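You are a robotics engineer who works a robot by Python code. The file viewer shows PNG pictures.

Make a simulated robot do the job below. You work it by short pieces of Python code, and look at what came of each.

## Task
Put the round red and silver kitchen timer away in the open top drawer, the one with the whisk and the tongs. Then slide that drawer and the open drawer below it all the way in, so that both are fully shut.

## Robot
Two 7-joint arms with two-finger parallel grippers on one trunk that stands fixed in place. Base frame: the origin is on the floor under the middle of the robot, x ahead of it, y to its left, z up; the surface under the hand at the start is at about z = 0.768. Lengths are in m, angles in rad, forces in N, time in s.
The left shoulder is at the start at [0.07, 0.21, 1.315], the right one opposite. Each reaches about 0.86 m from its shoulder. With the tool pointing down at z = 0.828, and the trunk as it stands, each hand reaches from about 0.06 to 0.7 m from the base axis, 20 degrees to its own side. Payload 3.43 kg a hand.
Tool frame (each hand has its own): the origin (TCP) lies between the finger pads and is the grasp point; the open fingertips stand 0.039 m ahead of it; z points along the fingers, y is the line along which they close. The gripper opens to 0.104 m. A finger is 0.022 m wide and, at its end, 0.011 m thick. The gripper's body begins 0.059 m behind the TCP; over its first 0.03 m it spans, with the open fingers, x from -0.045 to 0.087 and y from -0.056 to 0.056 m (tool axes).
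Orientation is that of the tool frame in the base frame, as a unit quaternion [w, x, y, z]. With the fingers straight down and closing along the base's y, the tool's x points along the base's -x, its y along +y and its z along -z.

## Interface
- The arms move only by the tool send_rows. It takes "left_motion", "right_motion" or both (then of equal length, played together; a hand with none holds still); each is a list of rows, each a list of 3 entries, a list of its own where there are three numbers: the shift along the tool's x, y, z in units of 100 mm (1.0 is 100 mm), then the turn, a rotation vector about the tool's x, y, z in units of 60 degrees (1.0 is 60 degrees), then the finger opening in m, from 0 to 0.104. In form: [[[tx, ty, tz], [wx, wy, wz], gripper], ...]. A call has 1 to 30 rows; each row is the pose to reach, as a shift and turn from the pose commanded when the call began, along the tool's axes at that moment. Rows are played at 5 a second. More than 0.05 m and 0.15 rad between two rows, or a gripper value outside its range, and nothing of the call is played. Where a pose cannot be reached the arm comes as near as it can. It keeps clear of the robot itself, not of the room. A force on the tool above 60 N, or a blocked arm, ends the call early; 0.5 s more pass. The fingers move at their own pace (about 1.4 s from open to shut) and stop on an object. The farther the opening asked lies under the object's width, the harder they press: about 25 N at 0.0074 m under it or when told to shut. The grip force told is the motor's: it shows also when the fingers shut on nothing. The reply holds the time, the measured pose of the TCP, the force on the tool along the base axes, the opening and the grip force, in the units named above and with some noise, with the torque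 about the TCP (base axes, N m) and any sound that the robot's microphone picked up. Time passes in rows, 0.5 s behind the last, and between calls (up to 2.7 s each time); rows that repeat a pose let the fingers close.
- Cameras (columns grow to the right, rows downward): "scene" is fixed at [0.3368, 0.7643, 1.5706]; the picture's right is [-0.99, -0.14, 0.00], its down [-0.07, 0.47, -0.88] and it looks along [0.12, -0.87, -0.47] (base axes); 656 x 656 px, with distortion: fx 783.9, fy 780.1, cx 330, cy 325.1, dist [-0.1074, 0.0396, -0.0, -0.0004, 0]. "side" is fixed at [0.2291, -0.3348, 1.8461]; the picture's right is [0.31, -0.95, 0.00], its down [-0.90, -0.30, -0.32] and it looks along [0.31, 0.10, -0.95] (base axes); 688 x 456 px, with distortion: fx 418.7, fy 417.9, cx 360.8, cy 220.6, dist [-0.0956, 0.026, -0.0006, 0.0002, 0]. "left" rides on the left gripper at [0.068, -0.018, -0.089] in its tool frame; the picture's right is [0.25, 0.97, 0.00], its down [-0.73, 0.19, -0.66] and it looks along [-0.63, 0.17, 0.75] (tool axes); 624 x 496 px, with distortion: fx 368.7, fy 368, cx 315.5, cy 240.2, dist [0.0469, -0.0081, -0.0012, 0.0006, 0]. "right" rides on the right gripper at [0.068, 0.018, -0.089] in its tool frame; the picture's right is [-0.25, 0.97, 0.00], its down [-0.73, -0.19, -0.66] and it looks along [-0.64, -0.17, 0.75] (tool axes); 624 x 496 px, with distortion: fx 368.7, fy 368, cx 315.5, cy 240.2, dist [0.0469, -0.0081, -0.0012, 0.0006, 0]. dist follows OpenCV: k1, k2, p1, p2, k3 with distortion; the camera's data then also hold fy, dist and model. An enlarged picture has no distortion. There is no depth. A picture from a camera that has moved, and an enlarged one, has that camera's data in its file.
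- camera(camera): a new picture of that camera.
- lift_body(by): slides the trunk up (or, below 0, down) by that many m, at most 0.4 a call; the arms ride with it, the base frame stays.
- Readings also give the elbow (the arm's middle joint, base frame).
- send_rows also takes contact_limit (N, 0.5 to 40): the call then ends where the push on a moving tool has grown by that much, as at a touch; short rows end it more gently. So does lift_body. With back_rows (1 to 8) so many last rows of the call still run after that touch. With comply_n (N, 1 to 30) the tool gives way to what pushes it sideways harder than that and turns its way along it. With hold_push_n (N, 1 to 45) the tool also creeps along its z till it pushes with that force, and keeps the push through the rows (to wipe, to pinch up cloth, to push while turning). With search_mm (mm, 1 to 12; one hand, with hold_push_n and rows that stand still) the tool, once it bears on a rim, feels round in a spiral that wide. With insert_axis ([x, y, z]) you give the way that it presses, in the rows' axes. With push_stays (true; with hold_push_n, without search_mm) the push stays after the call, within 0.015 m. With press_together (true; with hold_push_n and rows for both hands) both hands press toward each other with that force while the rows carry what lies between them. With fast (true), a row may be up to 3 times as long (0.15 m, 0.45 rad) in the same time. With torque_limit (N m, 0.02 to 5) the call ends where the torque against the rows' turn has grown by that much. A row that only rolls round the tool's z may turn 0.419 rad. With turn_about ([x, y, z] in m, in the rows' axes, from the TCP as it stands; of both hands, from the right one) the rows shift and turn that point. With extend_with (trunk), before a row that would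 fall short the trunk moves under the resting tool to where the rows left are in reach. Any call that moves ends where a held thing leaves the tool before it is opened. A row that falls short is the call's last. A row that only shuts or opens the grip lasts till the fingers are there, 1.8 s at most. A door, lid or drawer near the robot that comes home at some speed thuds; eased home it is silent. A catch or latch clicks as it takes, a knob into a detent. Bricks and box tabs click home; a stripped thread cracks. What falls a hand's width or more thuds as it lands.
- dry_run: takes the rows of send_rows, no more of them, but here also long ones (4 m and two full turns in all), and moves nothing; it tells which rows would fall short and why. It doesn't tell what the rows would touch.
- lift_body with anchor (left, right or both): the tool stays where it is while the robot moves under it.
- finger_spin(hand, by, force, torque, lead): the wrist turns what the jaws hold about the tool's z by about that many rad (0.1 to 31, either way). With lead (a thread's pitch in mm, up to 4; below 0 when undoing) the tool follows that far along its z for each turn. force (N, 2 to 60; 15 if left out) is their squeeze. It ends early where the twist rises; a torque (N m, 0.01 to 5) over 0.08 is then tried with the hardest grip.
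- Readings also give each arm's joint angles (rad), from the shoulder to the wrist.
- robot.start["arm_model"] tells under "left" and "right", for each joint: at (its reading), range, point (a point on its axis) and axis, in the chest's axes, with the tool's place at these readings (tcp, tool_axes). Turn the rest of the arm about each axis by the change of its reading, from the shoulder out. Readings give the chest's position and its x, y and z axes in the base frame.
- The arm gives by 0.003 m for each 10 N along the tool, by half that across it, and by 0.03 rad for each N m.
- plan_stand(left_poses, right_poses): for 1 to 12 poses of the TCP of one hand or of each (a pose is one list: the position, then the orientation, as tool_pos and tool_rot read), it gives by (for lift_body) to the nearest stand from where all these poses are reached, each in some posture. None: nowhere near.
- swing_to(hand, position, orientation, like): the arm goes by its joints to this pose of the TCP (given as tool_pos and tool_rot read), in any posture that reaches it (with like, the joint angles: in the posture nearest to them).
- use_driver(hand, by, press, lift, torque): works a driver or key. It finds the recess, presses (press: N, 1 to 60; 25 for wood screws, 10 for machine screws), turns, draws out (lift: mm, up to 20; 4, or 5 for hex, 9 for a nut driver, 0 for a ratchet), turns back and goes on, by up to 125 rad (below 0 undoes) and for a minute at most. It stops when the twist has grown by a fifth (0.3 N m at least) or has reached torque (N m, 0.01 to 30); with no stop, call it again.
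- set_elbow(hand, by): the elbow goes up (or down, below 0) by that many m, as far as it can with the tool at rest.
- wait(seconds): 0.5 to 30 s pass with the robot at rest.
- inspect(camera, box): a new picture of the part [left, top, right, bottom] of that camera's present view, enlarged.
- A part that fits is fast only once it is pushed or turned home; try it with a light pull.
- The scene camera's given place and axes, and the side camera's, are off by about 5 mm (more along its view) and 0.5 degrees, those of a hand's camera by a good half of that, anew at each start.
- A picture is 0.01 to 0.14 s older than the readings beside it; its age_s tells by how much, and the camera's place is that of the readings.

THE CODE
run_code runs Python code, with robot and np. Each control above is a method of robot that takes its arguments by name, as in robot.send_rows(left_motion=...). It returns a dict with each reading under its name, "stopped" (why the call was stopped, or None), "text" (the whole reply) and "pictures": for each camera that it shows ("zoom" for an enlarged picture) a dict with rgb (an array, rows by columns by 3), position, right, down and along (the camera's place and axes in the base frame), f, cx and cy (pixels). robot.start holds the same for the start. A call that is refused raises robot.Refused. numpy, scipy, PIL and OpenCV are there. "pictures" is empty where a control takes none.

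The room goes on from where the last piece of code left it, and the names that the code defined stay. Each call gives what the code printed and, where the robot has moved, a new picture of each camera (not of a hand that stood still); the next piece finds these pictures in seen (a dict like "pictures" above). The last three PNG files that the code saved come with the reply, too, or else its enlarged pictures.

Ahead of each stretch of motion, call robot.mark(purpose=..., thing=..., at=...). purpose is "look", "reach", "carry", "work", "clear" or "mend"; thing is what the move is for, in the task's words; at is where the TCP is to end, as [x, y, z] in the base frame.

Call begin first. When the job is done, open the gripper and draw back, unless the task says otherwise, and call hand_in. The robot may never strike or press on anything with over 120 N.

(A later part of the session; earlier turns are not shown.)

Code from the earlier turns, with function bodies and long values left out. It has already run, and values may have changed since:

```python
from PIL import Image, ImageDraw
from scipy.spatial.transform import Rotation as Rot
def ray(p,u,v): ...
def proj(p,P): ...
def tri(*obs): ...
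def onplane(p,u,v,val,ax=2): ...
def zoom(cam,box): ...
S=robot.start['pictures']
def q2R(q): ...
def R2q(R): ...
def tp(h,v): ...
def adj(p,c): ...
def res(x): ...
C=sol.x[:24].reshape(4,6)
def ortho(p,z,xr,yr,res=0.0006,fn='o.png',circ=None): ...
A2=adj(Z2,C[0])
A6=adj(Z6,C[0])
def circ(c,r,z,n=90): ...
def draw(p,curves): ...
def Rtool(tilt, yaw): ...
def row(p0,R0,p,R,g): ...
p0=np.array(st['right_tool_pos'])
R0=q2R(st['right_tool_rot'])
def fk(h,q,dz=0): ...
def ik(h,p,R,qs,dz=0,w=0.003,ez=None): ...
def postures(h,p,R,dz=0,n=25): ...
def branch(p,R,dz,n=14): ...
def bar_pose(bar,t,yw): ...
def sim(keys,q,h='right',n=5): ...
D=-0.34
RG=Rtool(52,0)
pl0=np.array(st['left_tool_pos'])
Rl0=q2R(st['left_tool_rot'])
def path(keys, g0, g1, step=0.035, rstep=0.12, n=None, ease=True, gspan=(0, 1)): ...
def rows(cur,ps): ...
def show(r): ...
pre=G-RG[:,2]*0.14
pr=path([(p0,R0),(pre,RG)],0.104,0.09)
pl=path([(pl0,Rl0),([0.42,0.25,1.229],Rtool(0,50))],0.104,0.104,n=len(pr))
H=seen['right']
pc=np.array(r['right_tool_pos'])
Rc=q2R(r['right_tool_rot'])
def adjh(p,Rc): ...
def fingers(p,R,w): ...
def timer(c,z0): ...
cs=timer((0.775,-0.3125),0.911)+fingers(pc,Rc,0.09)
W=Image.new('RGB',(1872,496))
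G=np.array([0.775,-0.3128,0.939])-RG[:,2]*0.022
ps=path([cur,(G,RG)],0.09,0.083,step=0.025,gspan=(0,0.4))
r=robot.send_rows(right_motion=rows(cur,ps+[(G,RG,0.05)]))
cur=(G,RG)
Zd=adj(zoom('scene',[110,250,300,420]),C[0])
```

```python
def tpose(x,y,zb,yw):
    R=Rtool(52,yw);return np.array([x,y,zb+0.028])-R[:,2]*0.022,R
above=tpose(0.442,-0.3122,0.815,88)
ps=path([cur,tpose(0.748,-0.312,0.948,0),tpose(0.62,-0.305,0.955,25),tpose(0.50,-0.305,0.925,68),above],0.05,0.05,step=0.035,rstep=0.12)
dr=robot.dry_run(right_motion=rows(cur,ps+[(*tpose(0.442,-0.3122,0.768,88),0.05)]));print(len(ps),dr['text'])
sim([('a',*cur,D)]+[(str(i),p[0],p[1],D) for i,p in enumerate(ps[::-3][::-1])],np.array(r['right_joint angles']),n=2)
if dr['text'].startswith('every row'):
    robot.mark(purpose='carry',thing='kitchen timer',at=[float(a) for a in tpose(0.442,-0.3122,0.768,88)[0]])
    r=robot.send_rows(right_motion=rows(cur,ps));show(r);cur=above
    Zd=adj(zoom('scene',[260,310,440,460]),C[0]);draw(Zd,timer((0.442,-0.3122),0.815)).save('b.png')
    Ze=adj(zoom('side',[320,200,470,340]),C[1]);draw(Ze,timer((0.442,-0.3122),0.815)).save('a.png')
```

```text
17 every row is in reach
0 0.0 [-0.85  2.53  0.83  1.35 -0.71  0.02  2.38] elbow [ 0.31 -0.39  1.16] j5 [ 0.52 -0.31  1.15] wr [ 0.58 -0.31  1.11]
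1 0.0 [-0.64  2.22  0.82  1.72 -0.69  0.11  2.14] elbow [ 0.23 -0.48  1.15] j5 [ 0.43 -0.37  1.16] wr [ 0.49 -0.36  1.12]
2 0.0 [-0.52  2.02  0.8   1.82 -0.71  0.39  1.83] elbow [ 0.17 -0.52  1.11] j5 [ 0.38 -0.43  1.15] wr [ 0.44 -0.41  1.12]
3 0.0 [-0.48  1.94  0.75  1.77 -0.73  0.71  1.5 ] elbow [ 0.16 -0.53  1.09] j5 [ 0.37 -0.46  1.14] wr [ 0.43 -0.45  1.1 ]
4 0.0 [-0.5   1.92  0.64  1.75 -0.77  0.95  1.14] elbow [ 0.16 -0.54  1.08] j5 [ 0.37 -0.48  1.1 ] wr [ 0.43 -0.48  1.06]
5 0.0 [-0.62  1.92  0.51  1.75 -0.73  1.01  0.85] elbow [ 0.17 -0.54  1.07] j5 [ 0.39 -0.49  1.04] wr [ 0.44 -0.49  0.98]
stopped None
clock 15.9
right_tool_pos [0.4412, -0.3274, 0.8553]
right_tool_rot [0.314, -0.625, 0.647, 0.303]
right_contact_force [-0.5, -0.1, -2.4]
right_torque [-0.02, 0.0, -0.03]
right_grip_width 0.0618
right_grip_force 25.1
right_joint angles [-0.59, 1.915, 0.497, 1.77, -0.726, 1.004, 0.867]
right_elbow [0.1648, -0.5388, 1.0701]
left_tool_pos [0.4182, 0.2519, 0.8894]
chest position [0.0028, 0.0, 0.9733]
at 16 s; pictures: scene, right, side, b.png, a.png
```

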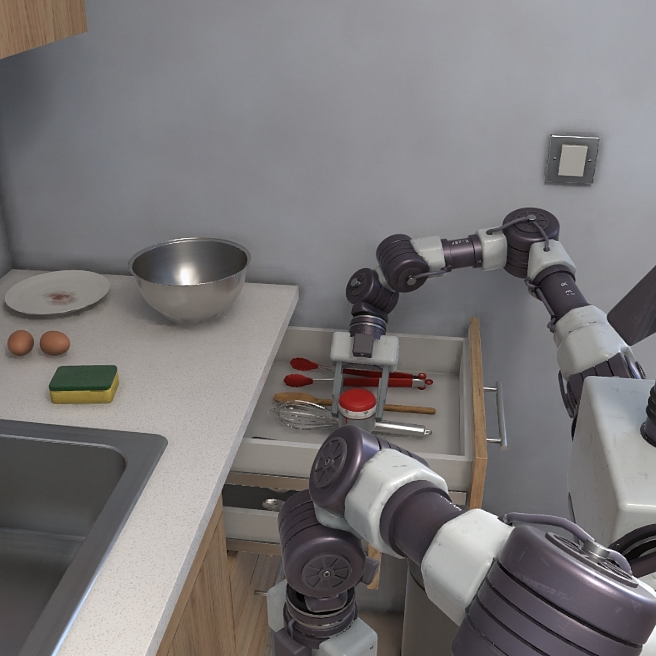

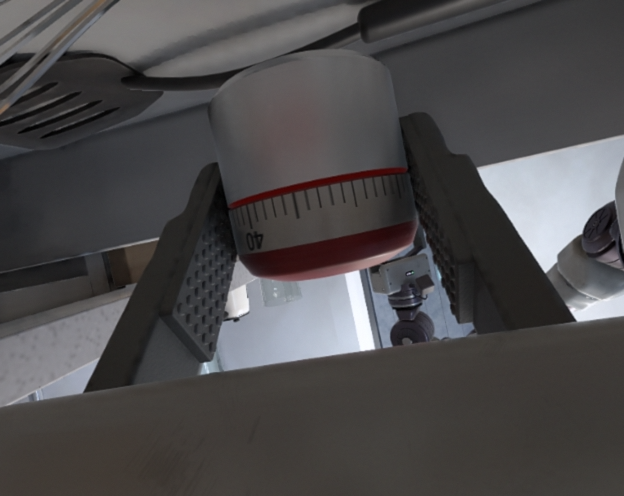

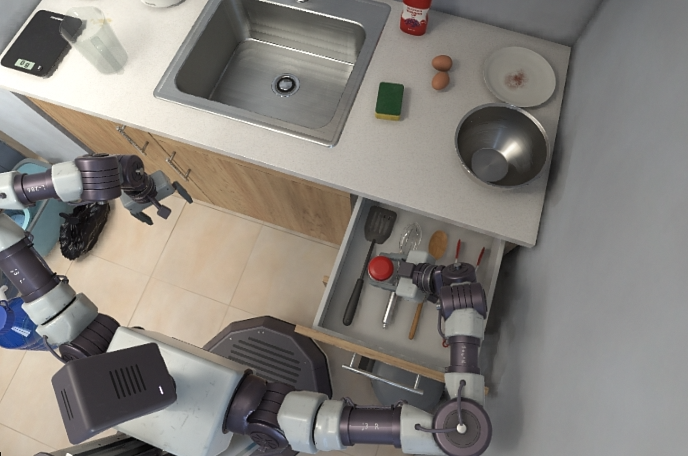

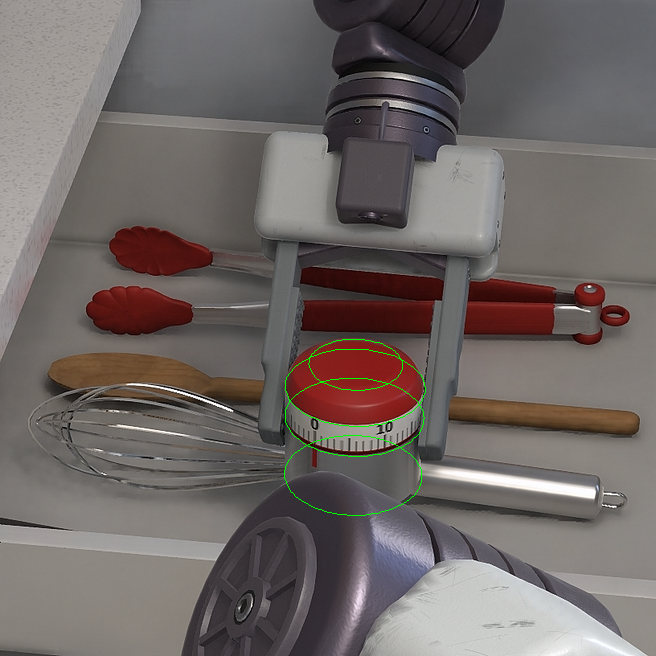

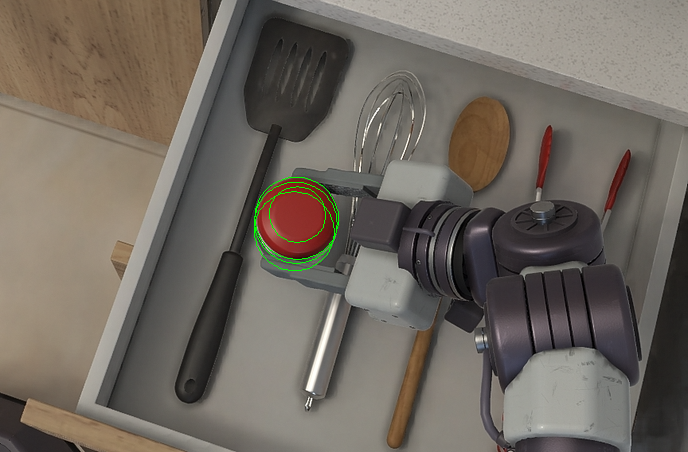

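```python
ps=[(*tpose(0.442,-0.3130,z,88),0.05) for z in(0.805,0.795,0.785,0.777,0.773,0.770,0.768,0.766,0.764)]
robot.mark(purpose='carry',thing='kitchen timer',at=[float(a) for a in tpose(0.442,-0.313,0.768,88)[0]])
r=robot.send_rows(right_motion=rows(cur,ps),contact_limit=4);print(r['text'])
Zd=adj(zoom('scene',[260,310,440,460]),C[0]);draw(Zd,timer((0.442,-0.3122),0.768)).save('b.png')
Ze=adj(zoom('side',[320,200,470,340]),C[1]);draw(Ze,[]).save('a.png')
```

```text
clock: 18.9
left_tool_pos: [0.4181, 0.2518, 0.8895]
left_tool_rot: [-0.001, -0.42, 0.908, -0.003]
left_contact_force: [1.0, -1.1, -0.5]
left_torque: [-0.06, 0.01, 0.01]
left_grip_width: 0.1042
left_grip_force: 0.1
left_joint angles: [2.543, 0.707, -2.257, 2.126, -1.213, 0.597, -2.566]
left_elbow: [0.2464, 0.4223, 1.1987]
right_tool_pos: [0.4432, -0.3308, 0.8109]
right_tool_rot: [0.315, -0.625, 0.647, 0.303]
right_contact_force: [0.5, 0.4, -0.1]
right_torque: [0.02, -0.05, -0.02]
right_grip_width: 0.0618
right_grip_force: 24.6
right_joint angles: [-0.705, 1.906, 0.475, 1.765, -0.634, 0.951, 0.829]
right_elbow: [0.1769, -0.541, 1.0536]
right joints allow a turn about the tool's z of: [2.269, -4.363]
trunk travel left (down, up): [-0.468, 0.472]
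chest position: [0.0025, -0.0001, 0.9733]
chest axes: [[1.0, 0.0, -0.0031], [0.0, 1.0, 0.0009], [0.0031, -0.0009, 1.0]]
stopped in row 9 (right hand): the force on the tool changed by as much as was asked; the commanded pose now lies on the row's line, as far along as the tool got
at 19 s; pictures: scene, right, side, b.png, a.png
```

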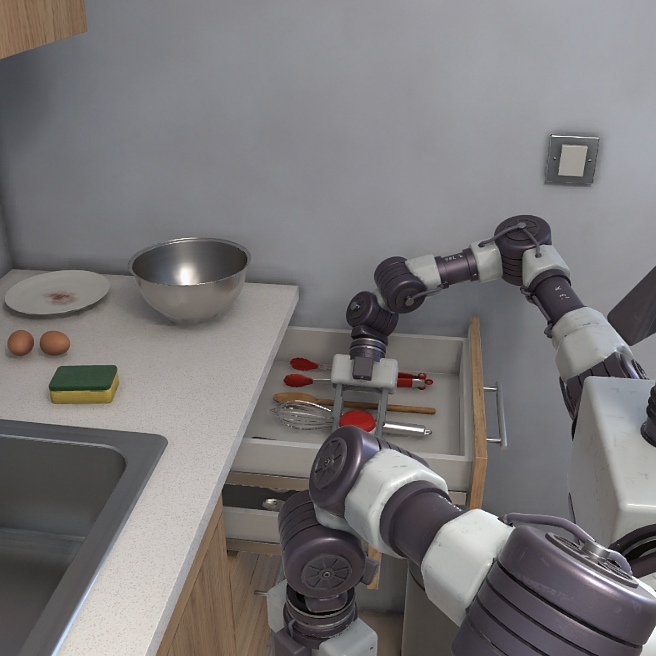

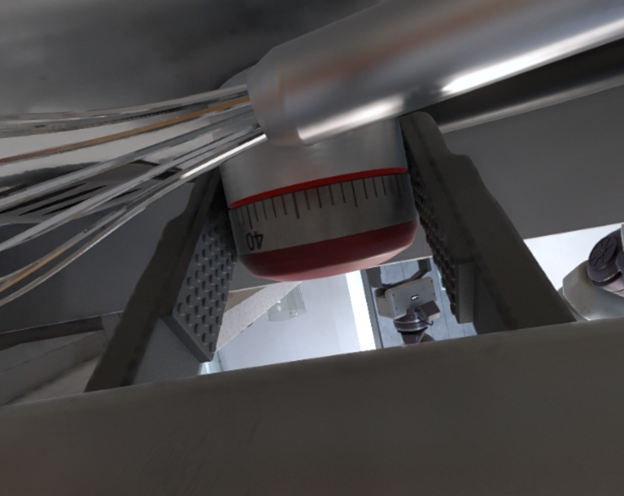

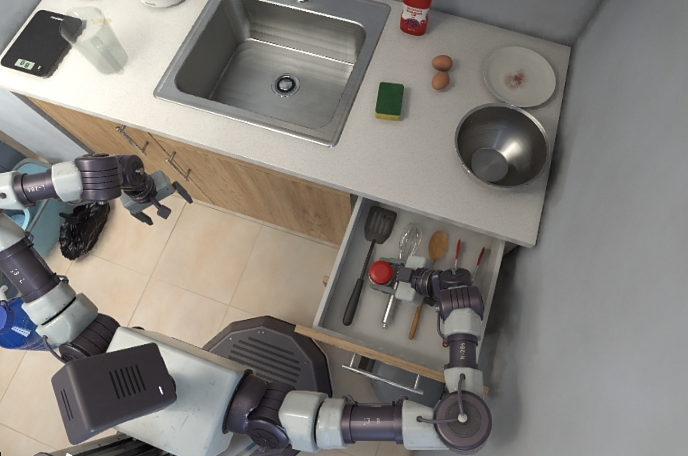

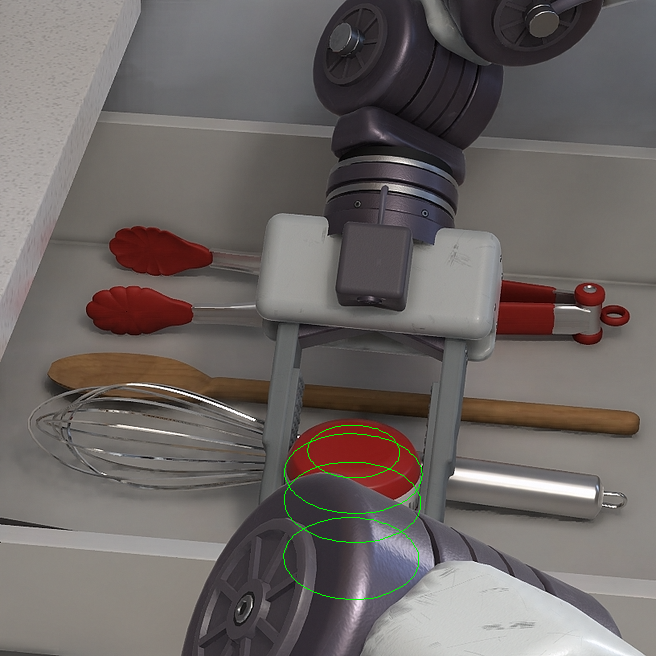

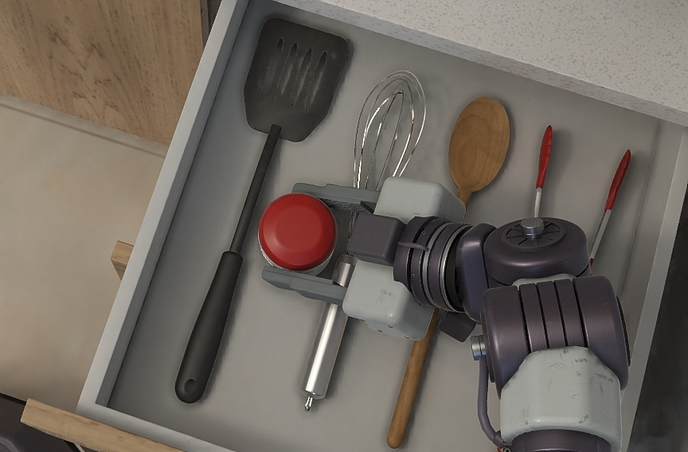

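```python
def Rpush(t,lean): return (Rot.from_euler('y',-t,degrees=True)*Rot.from_euler('x',lean,degrees=True)).as_matrix()@np.diag([-1.,1,-1])
def bp(x,y,z,t=30,lean=20):
    R=Rpush(t,lean);return np.array([x,y,z])+R[:,0]*0.017-R[:,2]*0.022,R
cur=(np.array([0.442,-0.313,r['right_tool_pos'][2]])-Rtool(52,88)[:,2]*np.array([1,1,0])*0.022,Rtool(52,88))
qn=np.array(r['right_joint angles'])
for y,t,ln in[(-0.41,30,20),(-0.43,30,20),(-0.41,30,25)]:
    h0=bp(0.182,y,0.804,t,ln)
    ks=[cur,(cur[0]+[-0.003,-0.005,0.07],cur[1]),(np.array([0.34,-0.37,0.95]),Rtool(42,68)),(np.array([0.195,y-0.015,0.945]),Rpush(22,ln+3)@Rot.from_euler('z',-15,degrees=True).as_matrix()),(h0[0]+[-0.004,-0.004,0.06],h0[1]),h0]
    ps=path(ks,0.074,0.0,gspan=(0.2,0.8),step=0.04,rstep=0.125)
    dr=robot.dry_run(right_motion=rows(cur,ps+[(*bp(x,y,0.804,t,ln),0) for x in(0.25,0.35,0.45,0.6)]));print(y,t,ln,len(ps),dr['text'])
    sim([('a',*cur,D)]+[(str(i),p[0],p[1],D) for i,p in enumerate(ks[1:]+[bp(x,y,0.804,t,ln) for x in(0.3,0.45,0.6)])],qn,n=3)
```

```text
-0.41 30 20 18 every row is in reach
0 0.0 [-0.53  1.93  0.48  1.74 -0.77  1.06  0.86] elbow [ 0.16 -0.54  1.08] j5 [ 0.38 -0.49  1.06] wr [ 0.43 -0.49  1.  ]
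1 0.0002 [ 0.72  1.7  -0.05  2.04 -1.45  0.85  1.12] elbow [ 0.06 -0.56  1.03] j5 [ 0.24 -0.49  1.15] wr [ 0.29 -0.49  1.1 ]
2 0.0 [ 1.24  2.23 -0.58  2.27 -1.42  0.95  1.67] elbow [-0.12 -0.5   1.06] j5 [ 0.08 -0.47  1.17] wr [ 0.13 -0.5   1.12]
3 0.0 [ 1.59  2.44 -0.94  2.46 -1.35  0.8   1.79] elbow [-0.19 -0.46  0.99] j5 [ 0.02 -0.46  1.09] wr [ 0.06 -0.49  1.04]
4 0.0002 [ 1.52  2.51 -1.25  2.49 -1.13  0.58  1.7 ] elbow [-0.2  -0.44  1.  ] j5 [ 0.02 -0.47  1.04] wr [ 0.06 -0.49  0.98]
5 0.0 [ 1.48  2.1  -1.24  2.41 -1.08  0.37  1.97] elbow [-0.08 -0.53  1.  ] j5 [ 0.13 -0.49  1.04] wr [ 0.18 -0.49  0.98]
6 0.0 [ 1.45  1.63 -1.19  2.06 -1.17  0.22  2.01] elbow [ 0.08 -0.56  0.98] j5 [ 0.29 -0.5   1.04] wr [ 0.33 -0.49  0.98]
7 0.0 [ 1.53  1.2  -1.25  1.48 -1.27  0.16  1.8 ] elbow [ 0.23 -0.53  0.98] j5 [ 0.44 -0.5   1.04] wr [ 0.48 -0.49  0.98]
-0.43 30 20 18 every row is in reach
0 0.0 [-0.53  1.93  0.48  1.74 -0.77  1.06  0.86] elbow [ 0.16 -0.54  1.08] j5 [ 0.38 -0.49  1.06] wr [ 0.43 -0.49  1.  ]
1 0.0002 [ 0.72  1.7  -0.05  2.04 -1.45  0.85  1.12] elbow [ 0.06 -0.56  1.03] j5 [ 0.24 -0.49  1.15] wr [ 0.29 -0.49  1.1 ]
2 0.0 [ 1.2   2.25 -0.61  2.19 -1.45  0.94  1.56] elbow [-0.11 -0.5   1.07] j5 [ 0.09 -0.49  1.17] wr [ 0.13 -0.52  1.12]
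3 0.0 [ 1.55  2.44 -0.97  2.37 -1.36  0.78  1.69] elbow [-0.18 -0.46  1.  ] j5 [ 0.02 -0.48  1.09] wr [ 0.06 -0.51  1.04]
4 0.0 [ 1.66  2.45 -1.23  2.42 -1.33  0.61  1.63] elbow [-0.19 -0.46  0.96] j5 [ 0.02 -0.49  1.04] wr [ 0.06 -0.51  0.98]
5 0.0 [ 1.67  2.08 -1.31  2.33 -1.24  0.4   1.89] elbow [-0.08 -0.53  0.97] j5 [ 0.14 -0.5   1.04] wr [ 0.18 -0.51  0.98]
6 0.0 [ 1.62  1.64 -1.36  2.   -1.2   0.25  1.93] elbow [ 0.08 -0.56  0.98] j5 [ 0.29 -0.51  1.04] wr [ 0.33 -0.51  0.98]
7 0.0 [ 1.64  1.21 -1.42  1.42 -1.22  0.23  1.75] elbow [ 0.22 -0.53  0.99] j5 [ 0.44 -0.51  1.04] wr [ 0.48 -0.51  0.98]
-0.41 30 25 17 every row is in reach
0 0.0 [-0.53  1.93  0.48  1.74 -0.77  1.06  0.86] elbow [ 0.16 -0.54  1.08] j5 [ 0.38 -0.49  1.06] wr [ 0.43 -0.49  1.  ]
1 0.0002 [ 0.72  1.7  -0.05  2.04 -1.45  0.85  1.12] elbow [ 0.06 -0.56  1.03] j5 [ 0.24 -0.49  1.15] wr [ 0.29 -0.49  1.1 ]
2 0.0 [ 1.24  2.23 -0.64  2.22 -1.41  1.    1.61] elbow [-0.12 -0.5   1.06] j5 [ 0.09 -0.48  1.16] wr [ 0.13 -0.52  1.11]
3 0.0 [ 1.56  2.44 -1.    2.39 -1.33  0.84  1.72] elbow [-0.18 -0.46  0.99] j5 [ 0.02 -0.48  1.09] wr [ 0.06 -0.51  1.03]
4 0.0 [ 1.67  2.45 -1.26  2.43 -1.31  0.67  1.64] elbow [-0.18 -0.46  0.96] j5 [ 0.03 -0.49  1.03] wr [ 0.07 -0.5   0.97]
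5 0.0 [ 1.69  2.07 -1.35  2.33 -1.2   0.46  1.89] elbow [-0.08 -0.53  0.96] j5 [ 0.14 -0.5   1.03] wr [ 0.18 -0.5   0.97]
6 0.0 [ 1.64  1.64 -1.41  2.   -1.14  0.32  1.94] elbow [ 0.08 -0.56  0.98] j5 [ 0.29 -0.51  1.03] wr [ 0.33 -0.5   0.97]
7 0.0 [ 1.66  1.21 -1.47  1.43 -1.16  0.32  1.77] elbow [ 0.22 -0.53  0.99] j5 [ 0.44 -0.51  1.03] wr [ 0.48 -0.5   0.97]
at 19 s; pictures: scene, side
```

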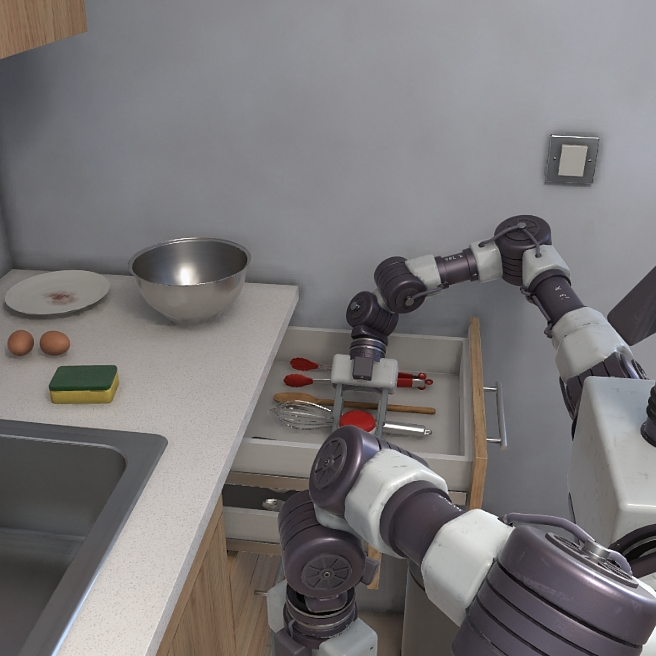

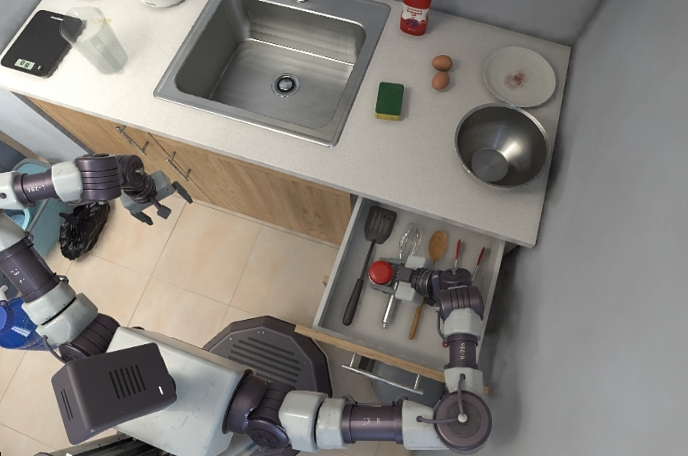

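```python
up=(cur[0]+[-0.003,-0.005,0.07],cur[1])
robot.mark(purpose='clear',thing='kitchen timer',at=[float(a) for a in up[0]])
ps=[(*cur,0.075)]+[(cur[0]+(up[0]-cur[0])*s,cur[1],0.075 if s<0.5 else 0.08) for s in(0.12,0.4,0.75,1)]
ps=[(p,R,0.075) for p,R,g in ps]
r=robot.send_rows(right_motion=rows(cur,ps));show(r)
if r['stopped'] is None and r['right_grip_width']>0.07:
    cur=up;Y=-0.425;h0=bp(0.182,Y,0.804)
    ks=[cur,(np.array([0.36,-0.365,0.95]),Rtool(43,70)),(np.array([0.195,Y-0.015,0.945]),Rpush(25,23)@Rot.from_euler('z',-15,degrees=True).as_matrix()),(h0[0]+[-0.003,-0.003,0.06],h0[1]),h0]
    ps=path(ks,0.075,0.0,gspan=(0.12,0.8),step=0.035,rstep=0.11)
    dr=robot.dry_run(right_motion=rows(cur,ps));print(len(ps),dr['text'])
    if dr['text'].startswith('every row'):
        robot.mark(purpose='reach',thing='open top drawer',at=[float(a) for a in h0[0]])
        r=robot.send_rows(right_motion=rows(cur,ps));print(r['text']);cur=h0
Zd=adj(zoom('scene',[380,300,580,500]),C[0]);draw(Zd,[np.array([[0.199,-0.298,0.804],[0.199,-0.496,0.804]])]).save('b.png')
Ze=adj(zoom('side',[290,190,530,420]),C[1]);draw(Ze,[]).save('a.png')
```

```text
stopped None
clock 20.9
right_tool_pos [0.4395, -0.3365, 0.882]
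right_tool_rot [0.315, -0.624, 0.648, 0.303]
right_contact_force [0.1, -0.5, -0.6]
right_torque [0.0, 0.02, 0.01]
right_grip_width 0.0751
right_grip_force 0.1
right_joint angles [-0.506, 1.929, 0.471, 1.747, -0.773, 1.058, 0.867]
right_elbow [0.1579, -0.536, 1.0817]
left_tool_pos [0.4181, 0.2519, 0.8895]
chest position [0.0024, -0.0001, 0.9733]
17 every row is in reach
clock: 25.1
left_tool_pos: [0.4181, 0.252, 0.8894]
left_tool_rot: [-0.001, -0.42, 0.908, -0.003]
left_contact_force: [0.3, 0.4, 0.5]
left_torque: [-0.04, 0.01, 0.01]
left_grip_width: 0.1042
left_grip_force: 0.1
left_joint angles: [2.536, 0.705, -2.258, 2.121, -1.211, 0.595, -2.569]
left_elbow: [0.2513, 0.4211, 1.1974]
right_tool_pos: [0.1579, -0.4332, 0.8148]
right_tool_rot: [0.255, -0.045, 0.951, 0.167]
right_contact_force: [-0.6, 0.5, 0.2]
right_torque: [0.0, 0.01, -0.01]
right_grip_width: 0.0
right_grip_force: 24.5
right_joint angles: [1.518, 2.498, -1.25, 2.438, -1.159, 0.595, 1.646]
right_elbow: [-0.197, -0.4459, 0.9985]
right joints allow a turn about the tool's z of: [1.222, -4.538]
trunk travel left (down, up): [-0.468, 0.472]
chest position: [0.0011, -0.0005, 0.9733]
chest axes: [[1.0, 0.0, -0.0012], [0.0, 1.0, 0.0007], [0.0012, -0.0007, 1.0]]
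at 25 s; pictures: scene, right, side, b.png, a.png
```

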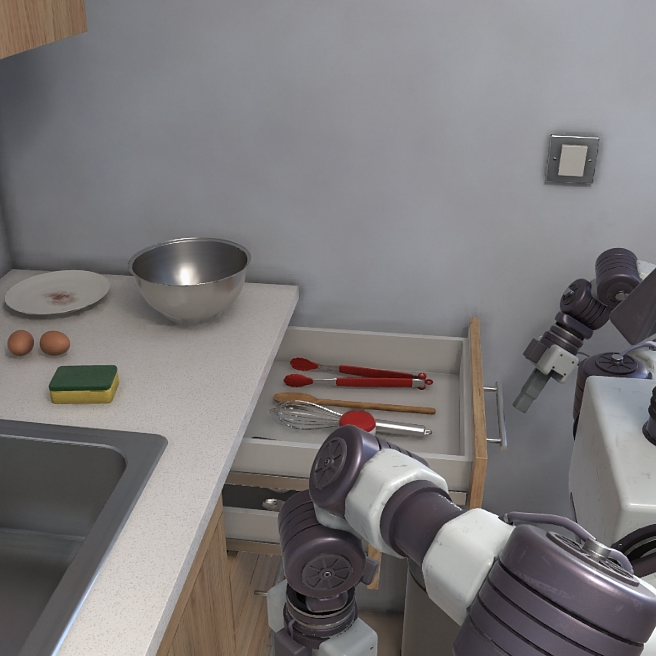

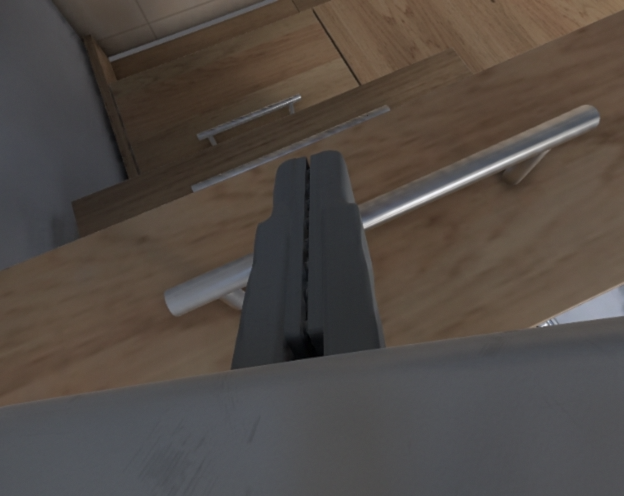

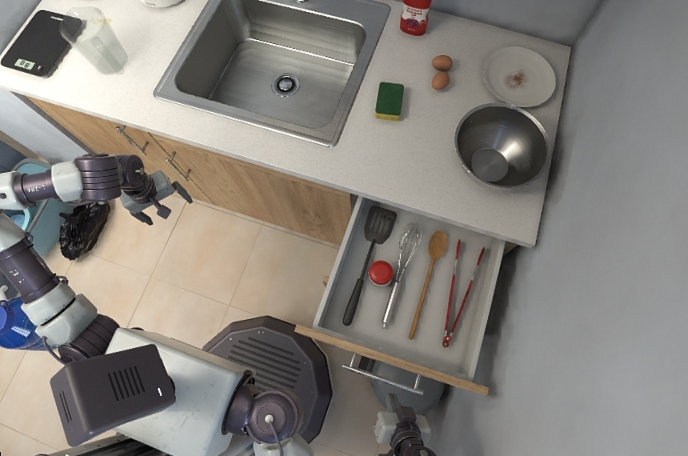

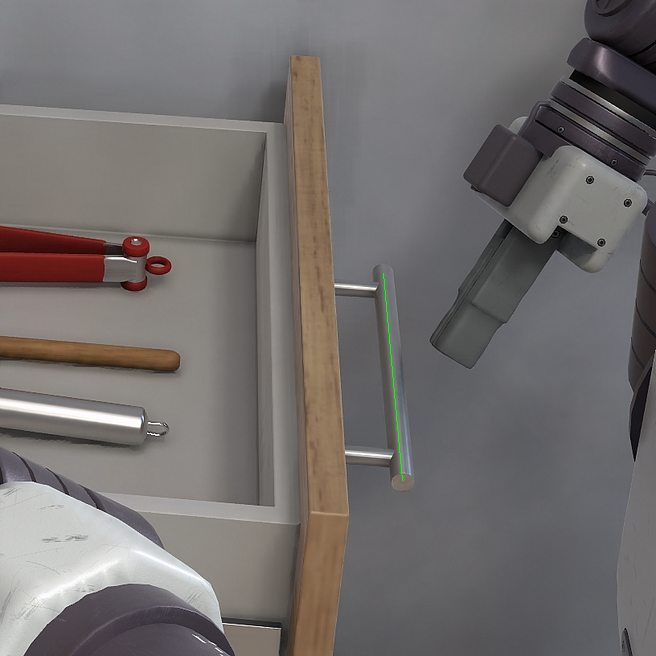

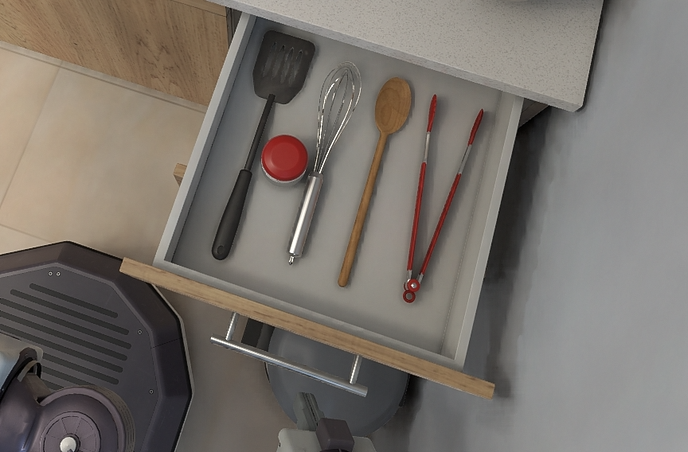

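```python
H=seen['right']
print('top',tri((H,596,116),(A6,544,70)))
print('2nd',tri((H,388,108),(A6,181,297)))
print('3rd',tri((H,300,98),(A2,128,635)))
xs=[0.19,0.198,0.208,0.222]+list(np.arange(0.242,0.545,0.025))+[0.560,0.572,0.578]
ps=[(*bp(x,Y,0.804),0) for x in xs];print(len(ps),np.round(xs,3))
print(robot.dry_run(right_motion=rows(cur,ps+[(*bp(0.615,Y,0.804),0)]))['text'])
```

```text
top (array([ 0.199 , -0.2936,  0.8054]), [0.0013, 0.0013])
2nd (array([ 0.3482, -0.2957,  0.6568]), [0.0024, 0.0024])
3rd (array([ 0.5986, -0.2965,  0.3877]), [0.0001, 0.0001])
20 [0.19  0.198 0.208 0.222 0.242 0.267 0.292 0.317 0.342 0.367 0.392 0.417
 0.442 0.467 0.492 0.517 0.542 0.56  0.572 0.578]
every row is in reach
at 25 s; pictures: scene, side
```

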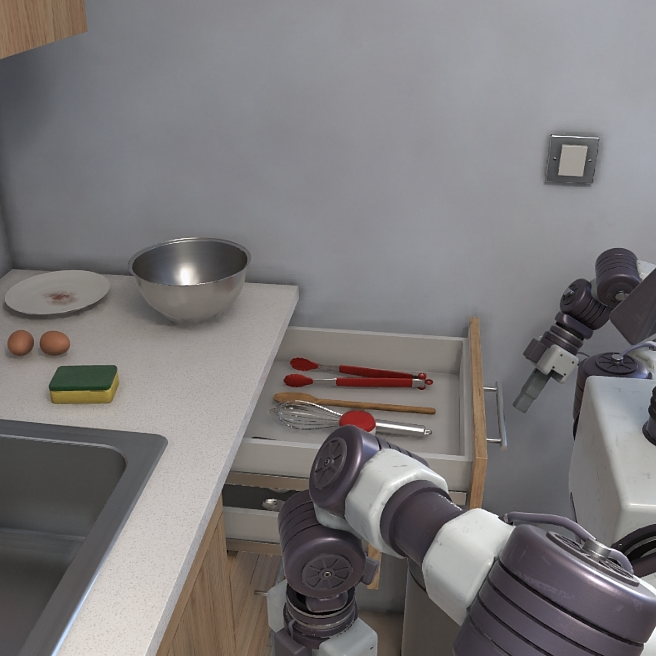

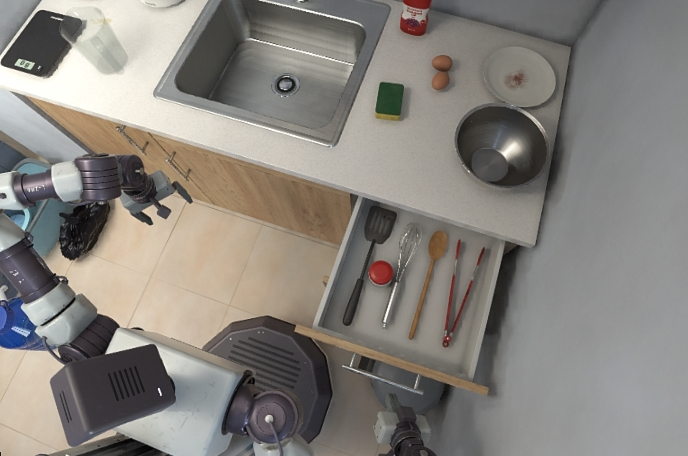

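```python
robot.mark(purpose='work',thing='open top drawer',at=[float(a) for a in bp(0.599,Y,0.804)[0]])
r=robot.send_rows(right_motion=rows(cur,ps));print(r['text'])
if r['stopped'] is None: cur=ps[-1][:2]
print(cur[0])
```

```text
clock: 29.5
left_tool_pos: [0.4181, 0.2519, 0.8896]
left_tool_rot: [-0.001, -0.42, 0.908, -0.003]
left_contact_force: [0.4, -0.1, -0.5]
left_torque: [-0.01, 0.03, -0.04]
left_grip_width: 0.1042
left_grip_force: 0.2
left_joint angles: [2.545, 0.709, -2.257, 2.126, -1.215, 0.599, -2.566]
left_elbow: [0.2446, 0.4236, 1.1968]
right_tool_pos: [0.5525, -0.4319, 0.813]
right_tool_rot: [0.253, -0.045, 0.952, 0.167]
right_contact_force: [-3.9, 1.6, 0.2]
right_torque: [-0.01, 0.12, 0.01]
right_grip_width: 0.0
right_grip_force: 20.2
right_joint angles: [1.501, 1.267, -1.196, 1.545, -1.293, 0.176, 1.798]
right_elbow: [0.202, -0.5414, 0.9754]
right joints allow a turn about the tool's z of: [1.222, -4.887]
trunk travel left (down, up): [-0.468, 0.472]
chest position: [0.0033, -0.0017, 0.9721]
chest axes: [[1.0, 0.0001, -0.0034], [0.0, 1.0, 0.001], [0.0034, -0.001, 1.0]]
[ 0.55294095 -0.43252444  0.81340355]
at 30 s; pictures: scene, right, side
```

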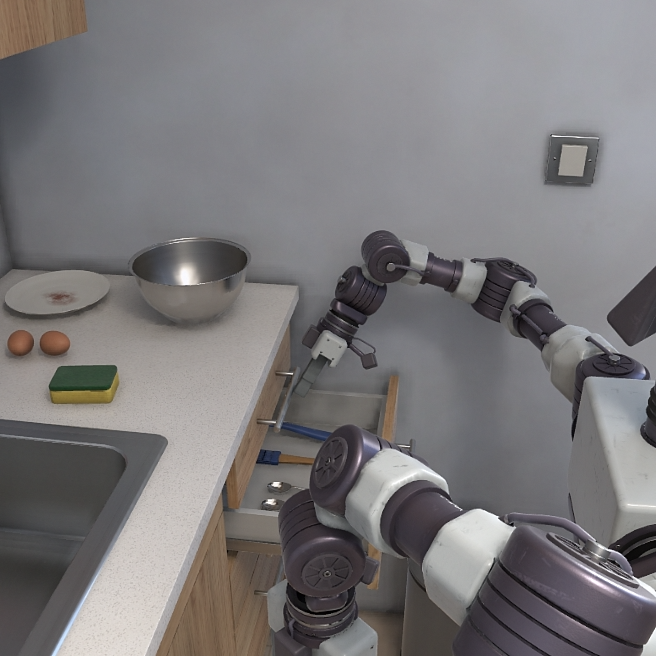

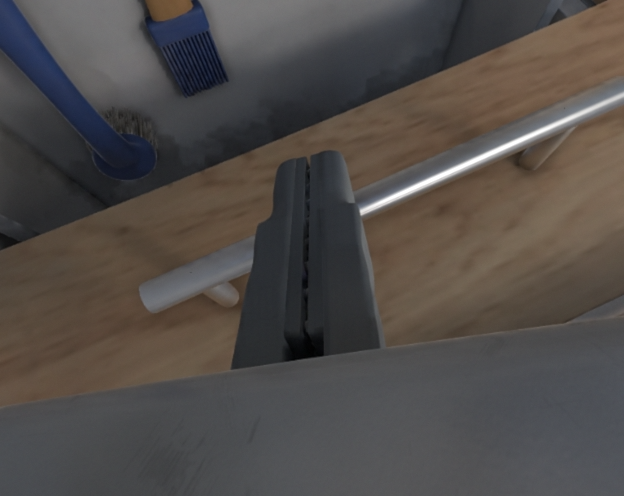

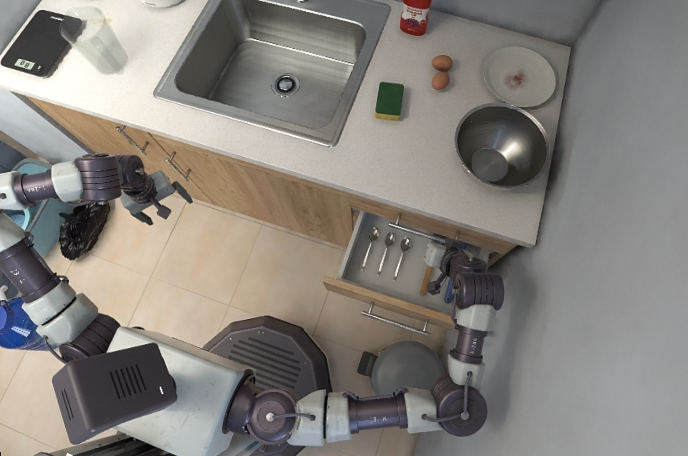

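```python
ps=[(*bp(x,Y,0.804),0) for x in(0.583,0.588,0.592,0.595,0.598,0.600,0.602,0.604,0.606,0.608,0.610)]
r=robot.send_rows(right_motion=rows(cur,ps),contact_limit=10);print(r['text'])
def bar(x,z): return np.array([[x,-0.297,z],[x,-0.496,z]])
Zd=adj(zoom('scene',[190,340,400,550]),C[0]);draw(Zd,[bar(0.599,0.804)]).save('b.png')
Ze=adj(zoom('side',[300,180,540,360]),C[1]);draw(Ze,[bar(0.349,0.657)]).save('a.png')
```

```text
clock: 32.0
left_tool_pos: [0.418, 0.2519, 0.8896]
left_tool_rot: [-0.001, -0.421, 0.907, -0.003]
left_contact_force: [0.4, 0.3, -0.1]
left_torque: [0.02, 0.0, 0.01]
left_grip_width: 0.1042
left_grip_force: 0.0
left_joint angles: [2.543, 0.709, -2.257, 2.126, -1.213, 0.597, -2.566]
left_elbow: [0.2482, 0.4213, 1.1984]
right_tool_pos: [0.5761, -0.4334, 0.8127]
right_tool_rot: [0.249, -0.045, 0.953, 0.167]
right_contact_force: [-3.0, -0.1, 0.4]
right_torque: [0.03, 0.06, 0.02]
right_grip_width: 0.0
right_grip_force: 19.6
right_joint angles: [1.566, 1.197, -1.278, 1.422, -1.288, 0.19, 1.749]
right_elbow: [0.2291, -0.5311, 0.9828]
right joints allow a turn about the tool's z of: [1.222, -4.887]
trunk travel left (down, up): [-0.468, 0.472]
chest position: [0.0031, -0.0017, 0.9725]
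chest axes: [[1.0, 0.0002, -0.0031], [-0.0002, 1.0, 0.0011], [0.0031, -0.0011, 1.0]]
heard: click
stopped in row 10 (right hand): the force on the tool changed by as much as was asked; the commanded pose now lies on the row's line, as far along as the tool got
at 32 s; pictures: scene, right, side, b.png, a.png
```

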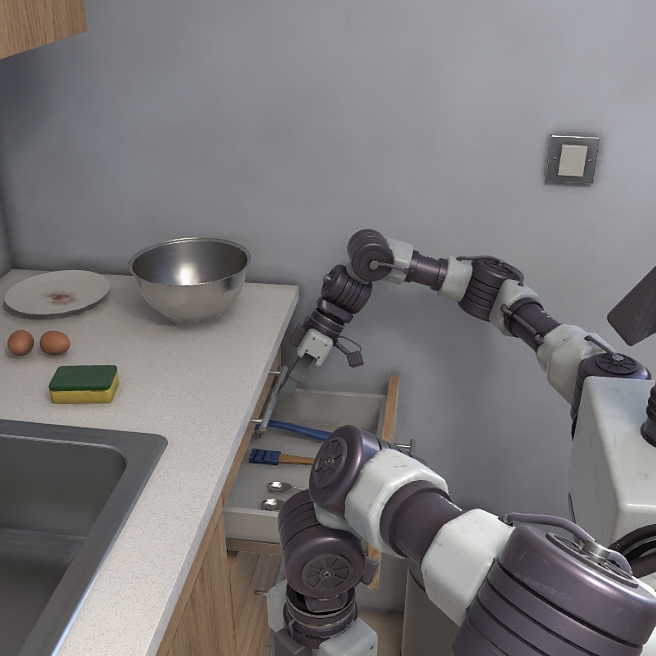

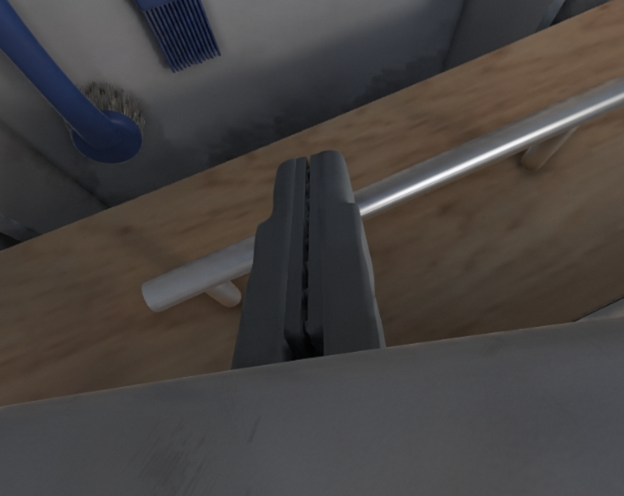

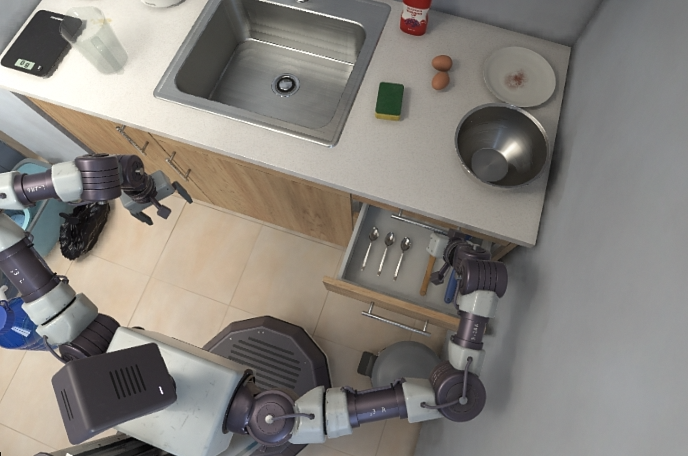

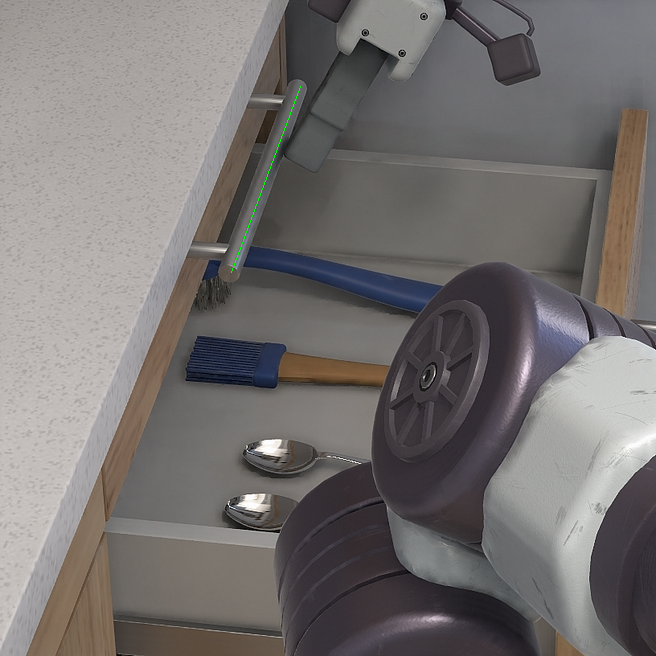

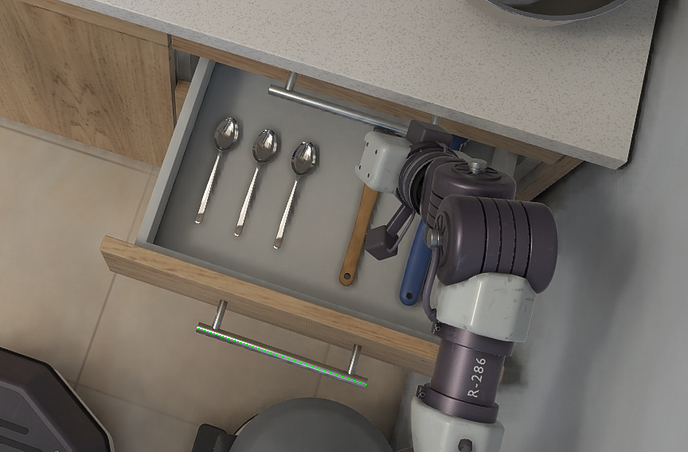

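```python
cur=bp(0.602,Y,0.804)
l0=bp(0.331,Y,0.656)
ps=path([cur,bp(0.43,Y,0.80),bp(0.35,Y,0.775),bp(0.327,Y,0.71),l0],0,0,step=0.036)
xs=[0.340,0.348,0.358,0.372]+list(np.arange(0.392,0.545,0.025))+[0.562,0.575,0.582]
pp=[(*bp(x,Y,0.656),0) for x in xs]
dr=robot.dry_run(right_motion=rows(cur,ps+pp+[(*bp(0.612,Y,0.656),0)]));print(len(ps),len(pp),dr['text'])
if dr['text'].startswith('every row'):
    robot.mark(purpose='reach',thing='open drawer below the top drawer',at=[float(a) for a in l0[0]])
    r=robot.send_rows(right_motion=rows(cur,ps));show(r);print(l0[0])
    if r['stopped'] is None and np.linalg.norm(np.array(r['right_tool_pos'])-l0[0])<0.005:
        cur=l0
        robot.mark(purpose='work',thing='open drawer below the top drawer',at=[float(a) for a in bp(0.6,Y,0.656)[0]])
        r=robot.send_rows(right_motion=rows(cur,pp));print(r['text'])
        if r['stopped'] is None: cur=pp[-1][:2]
```

```text
13 14 every row is in reach
stopped None
clock 34.9
right_tool_pos [0.305, -0.4327, 0.6643]
right_tool_rot [0.252, -0.046, 0.952, 0.169]
right_contact_force [0.4, 0.6, 0.9]
right_torque [0.01, 0.01, 0.0]
right_grip_width 0.0
right_grip_force 24.8
right_joint angles [1.436, 1.939, -1.866, 2.196, -0.635, 0.07, 1.646]
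right_elbow [-0.0306, -0.5508, 0.9796]
left_tool_pos [0.418, 0.2517, 0.8896]
chest position [0.002, -0.0014, 0.9729]
[ 0.30594095 -0.43252444  0.66540355]
clock: 38.1
left_tool_pos: [0.418, 0.2518, 0.8896]
left_tool_rot: [-0.001, -0.42, 0.908, -0.003]
left_contact_force: [0.3, 0.1, -1.1]
left_torque: [-0.03, -0.02, 0.01]
left_grip_width: 0.1042
left_grip_force: 0.0
left_joint angles: [2.543, 0.709, -2.255, 2.128, -1.213, 0.597, -2.566]
left_elbow: [0.2447, 0.4229, 1.1985]
right_tool_pos: [0.5564, -0.4314, 0.6637]
right_tool_rot: [0.252, -0.047, 0.952, 0.167]
right_contact_force: [-2.7, 0.3, 0.0]
right_torque: [-0.01, 0.08, 0.02]
right_grip_width: 0.0
right_grip_force: 20.0
right_joint angles: [1.497, 1.257, -1.789, 1.52, -0.698, 0.202, 1.798]
right_elbow: [0.2072, -0.5346, 0.9581]
right joints allow a turn about the tool's z of: [1.222, -4.887]
trunk travel left (down, up): [-0.468, 0.472]
chest position: [0.0029, -0.001, 0.973]
chest axes: [[1.0, 0.0, -0.0033], [0.0, 1.0, 0.0012], [0.0033, -0.0012, 1.0]]
at 38 s; pictures: scene, right, side
```

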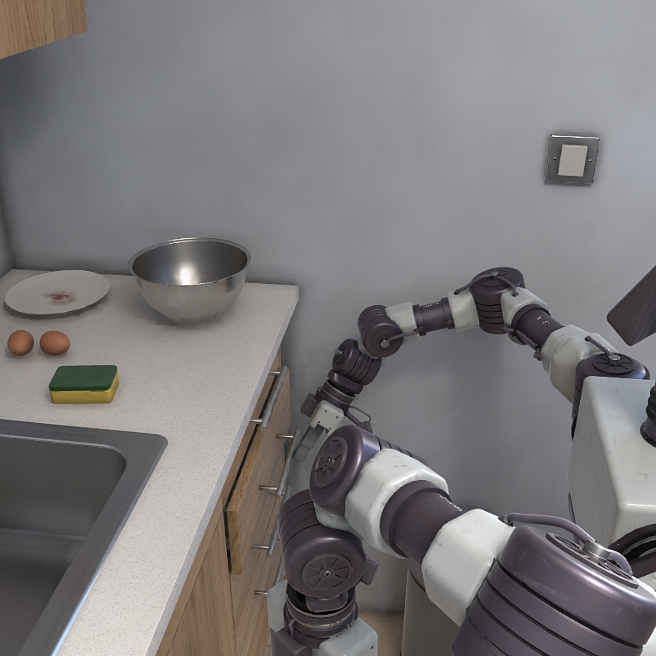

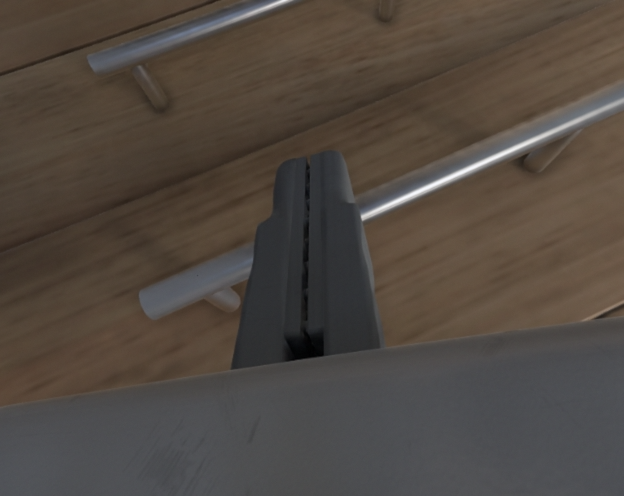

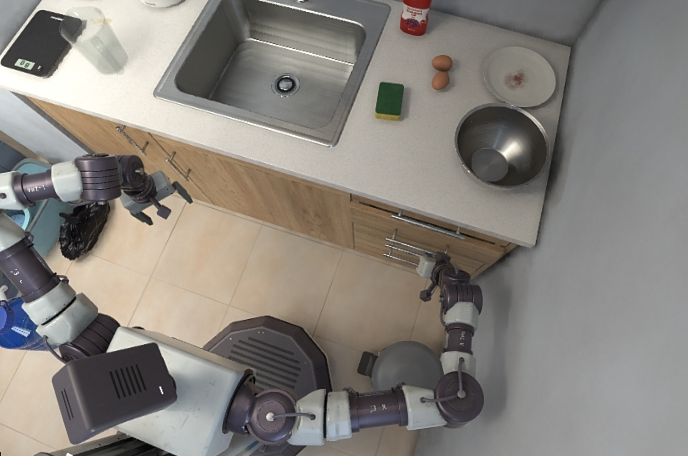

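```python
ps=[(*bp(x,Y,0.656),0) for x in(0.587,0.592,0.595,0.598,0.600,0.602,0.604,0.606,0.608,0.610)]
r=robot.send_rows(right_motion=rows(cur,ps),contact_limit=10);print(r['text'])
Zd=adj(zoom('scene',[170,400,380,610]),C[0]);draw(Zd,[bar(0.599,0.804),bar(0.599,0.657)]).save('b.png')
```

```text
clock: 40.8
left_tool_pos: [0.4181, 0.252, 0.8896]
left_tool_rot: [-0.001, -0.421, 0.907, -0.003]
left_contact_force: [0.7, 0.0, 0.6]
left_torque: [-0.02, -0.02, -0.01]
left_grip_width: 0.1042
left_grip_force: 0.1
left_joint angles: [2.543, 0.709, -2.255, 2.128, -1.215, 0.597, -2.566]
left_elbow: [0.2447, 0.4229, 1.1985]
right_tool_pos: [0.5791, -0.4325, 0.664]
right_tool_rot: [0.249, -0.046, 0.953, 0.167]
right_contact_force: [-3.4, 0.4, 0.7]
right_torque: [0.0, 0.04, 0.02]
right_grip_width: 0.0
right_grip_force: 19.4
right_joint angles: [1.491, 1.192, -1.778, 1.419, -0.712, 0.239, 1.78]
right_elbow: [0.2255, -0.5287, 0.9518]
right joints allow a turn about the tool's z of: [1.222, -5.061]
trunk travel left (down, up): [-0.468, 0.472]
chest position: [0.0029, -0.001, 0.973]
chest axes: [[1.0, 0.0003, -0.0033], [-0.0003, 1.0, 0.0011], [0.0033, -0.0011, 1.0]]
heard: click
stopped in row 10 (right hand): the force on the tool changed by as much as was asked; the commanded pose now lies on the row's line, as far along as the tool got
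at 41 s; pictures: scene, right, side, b.png
```

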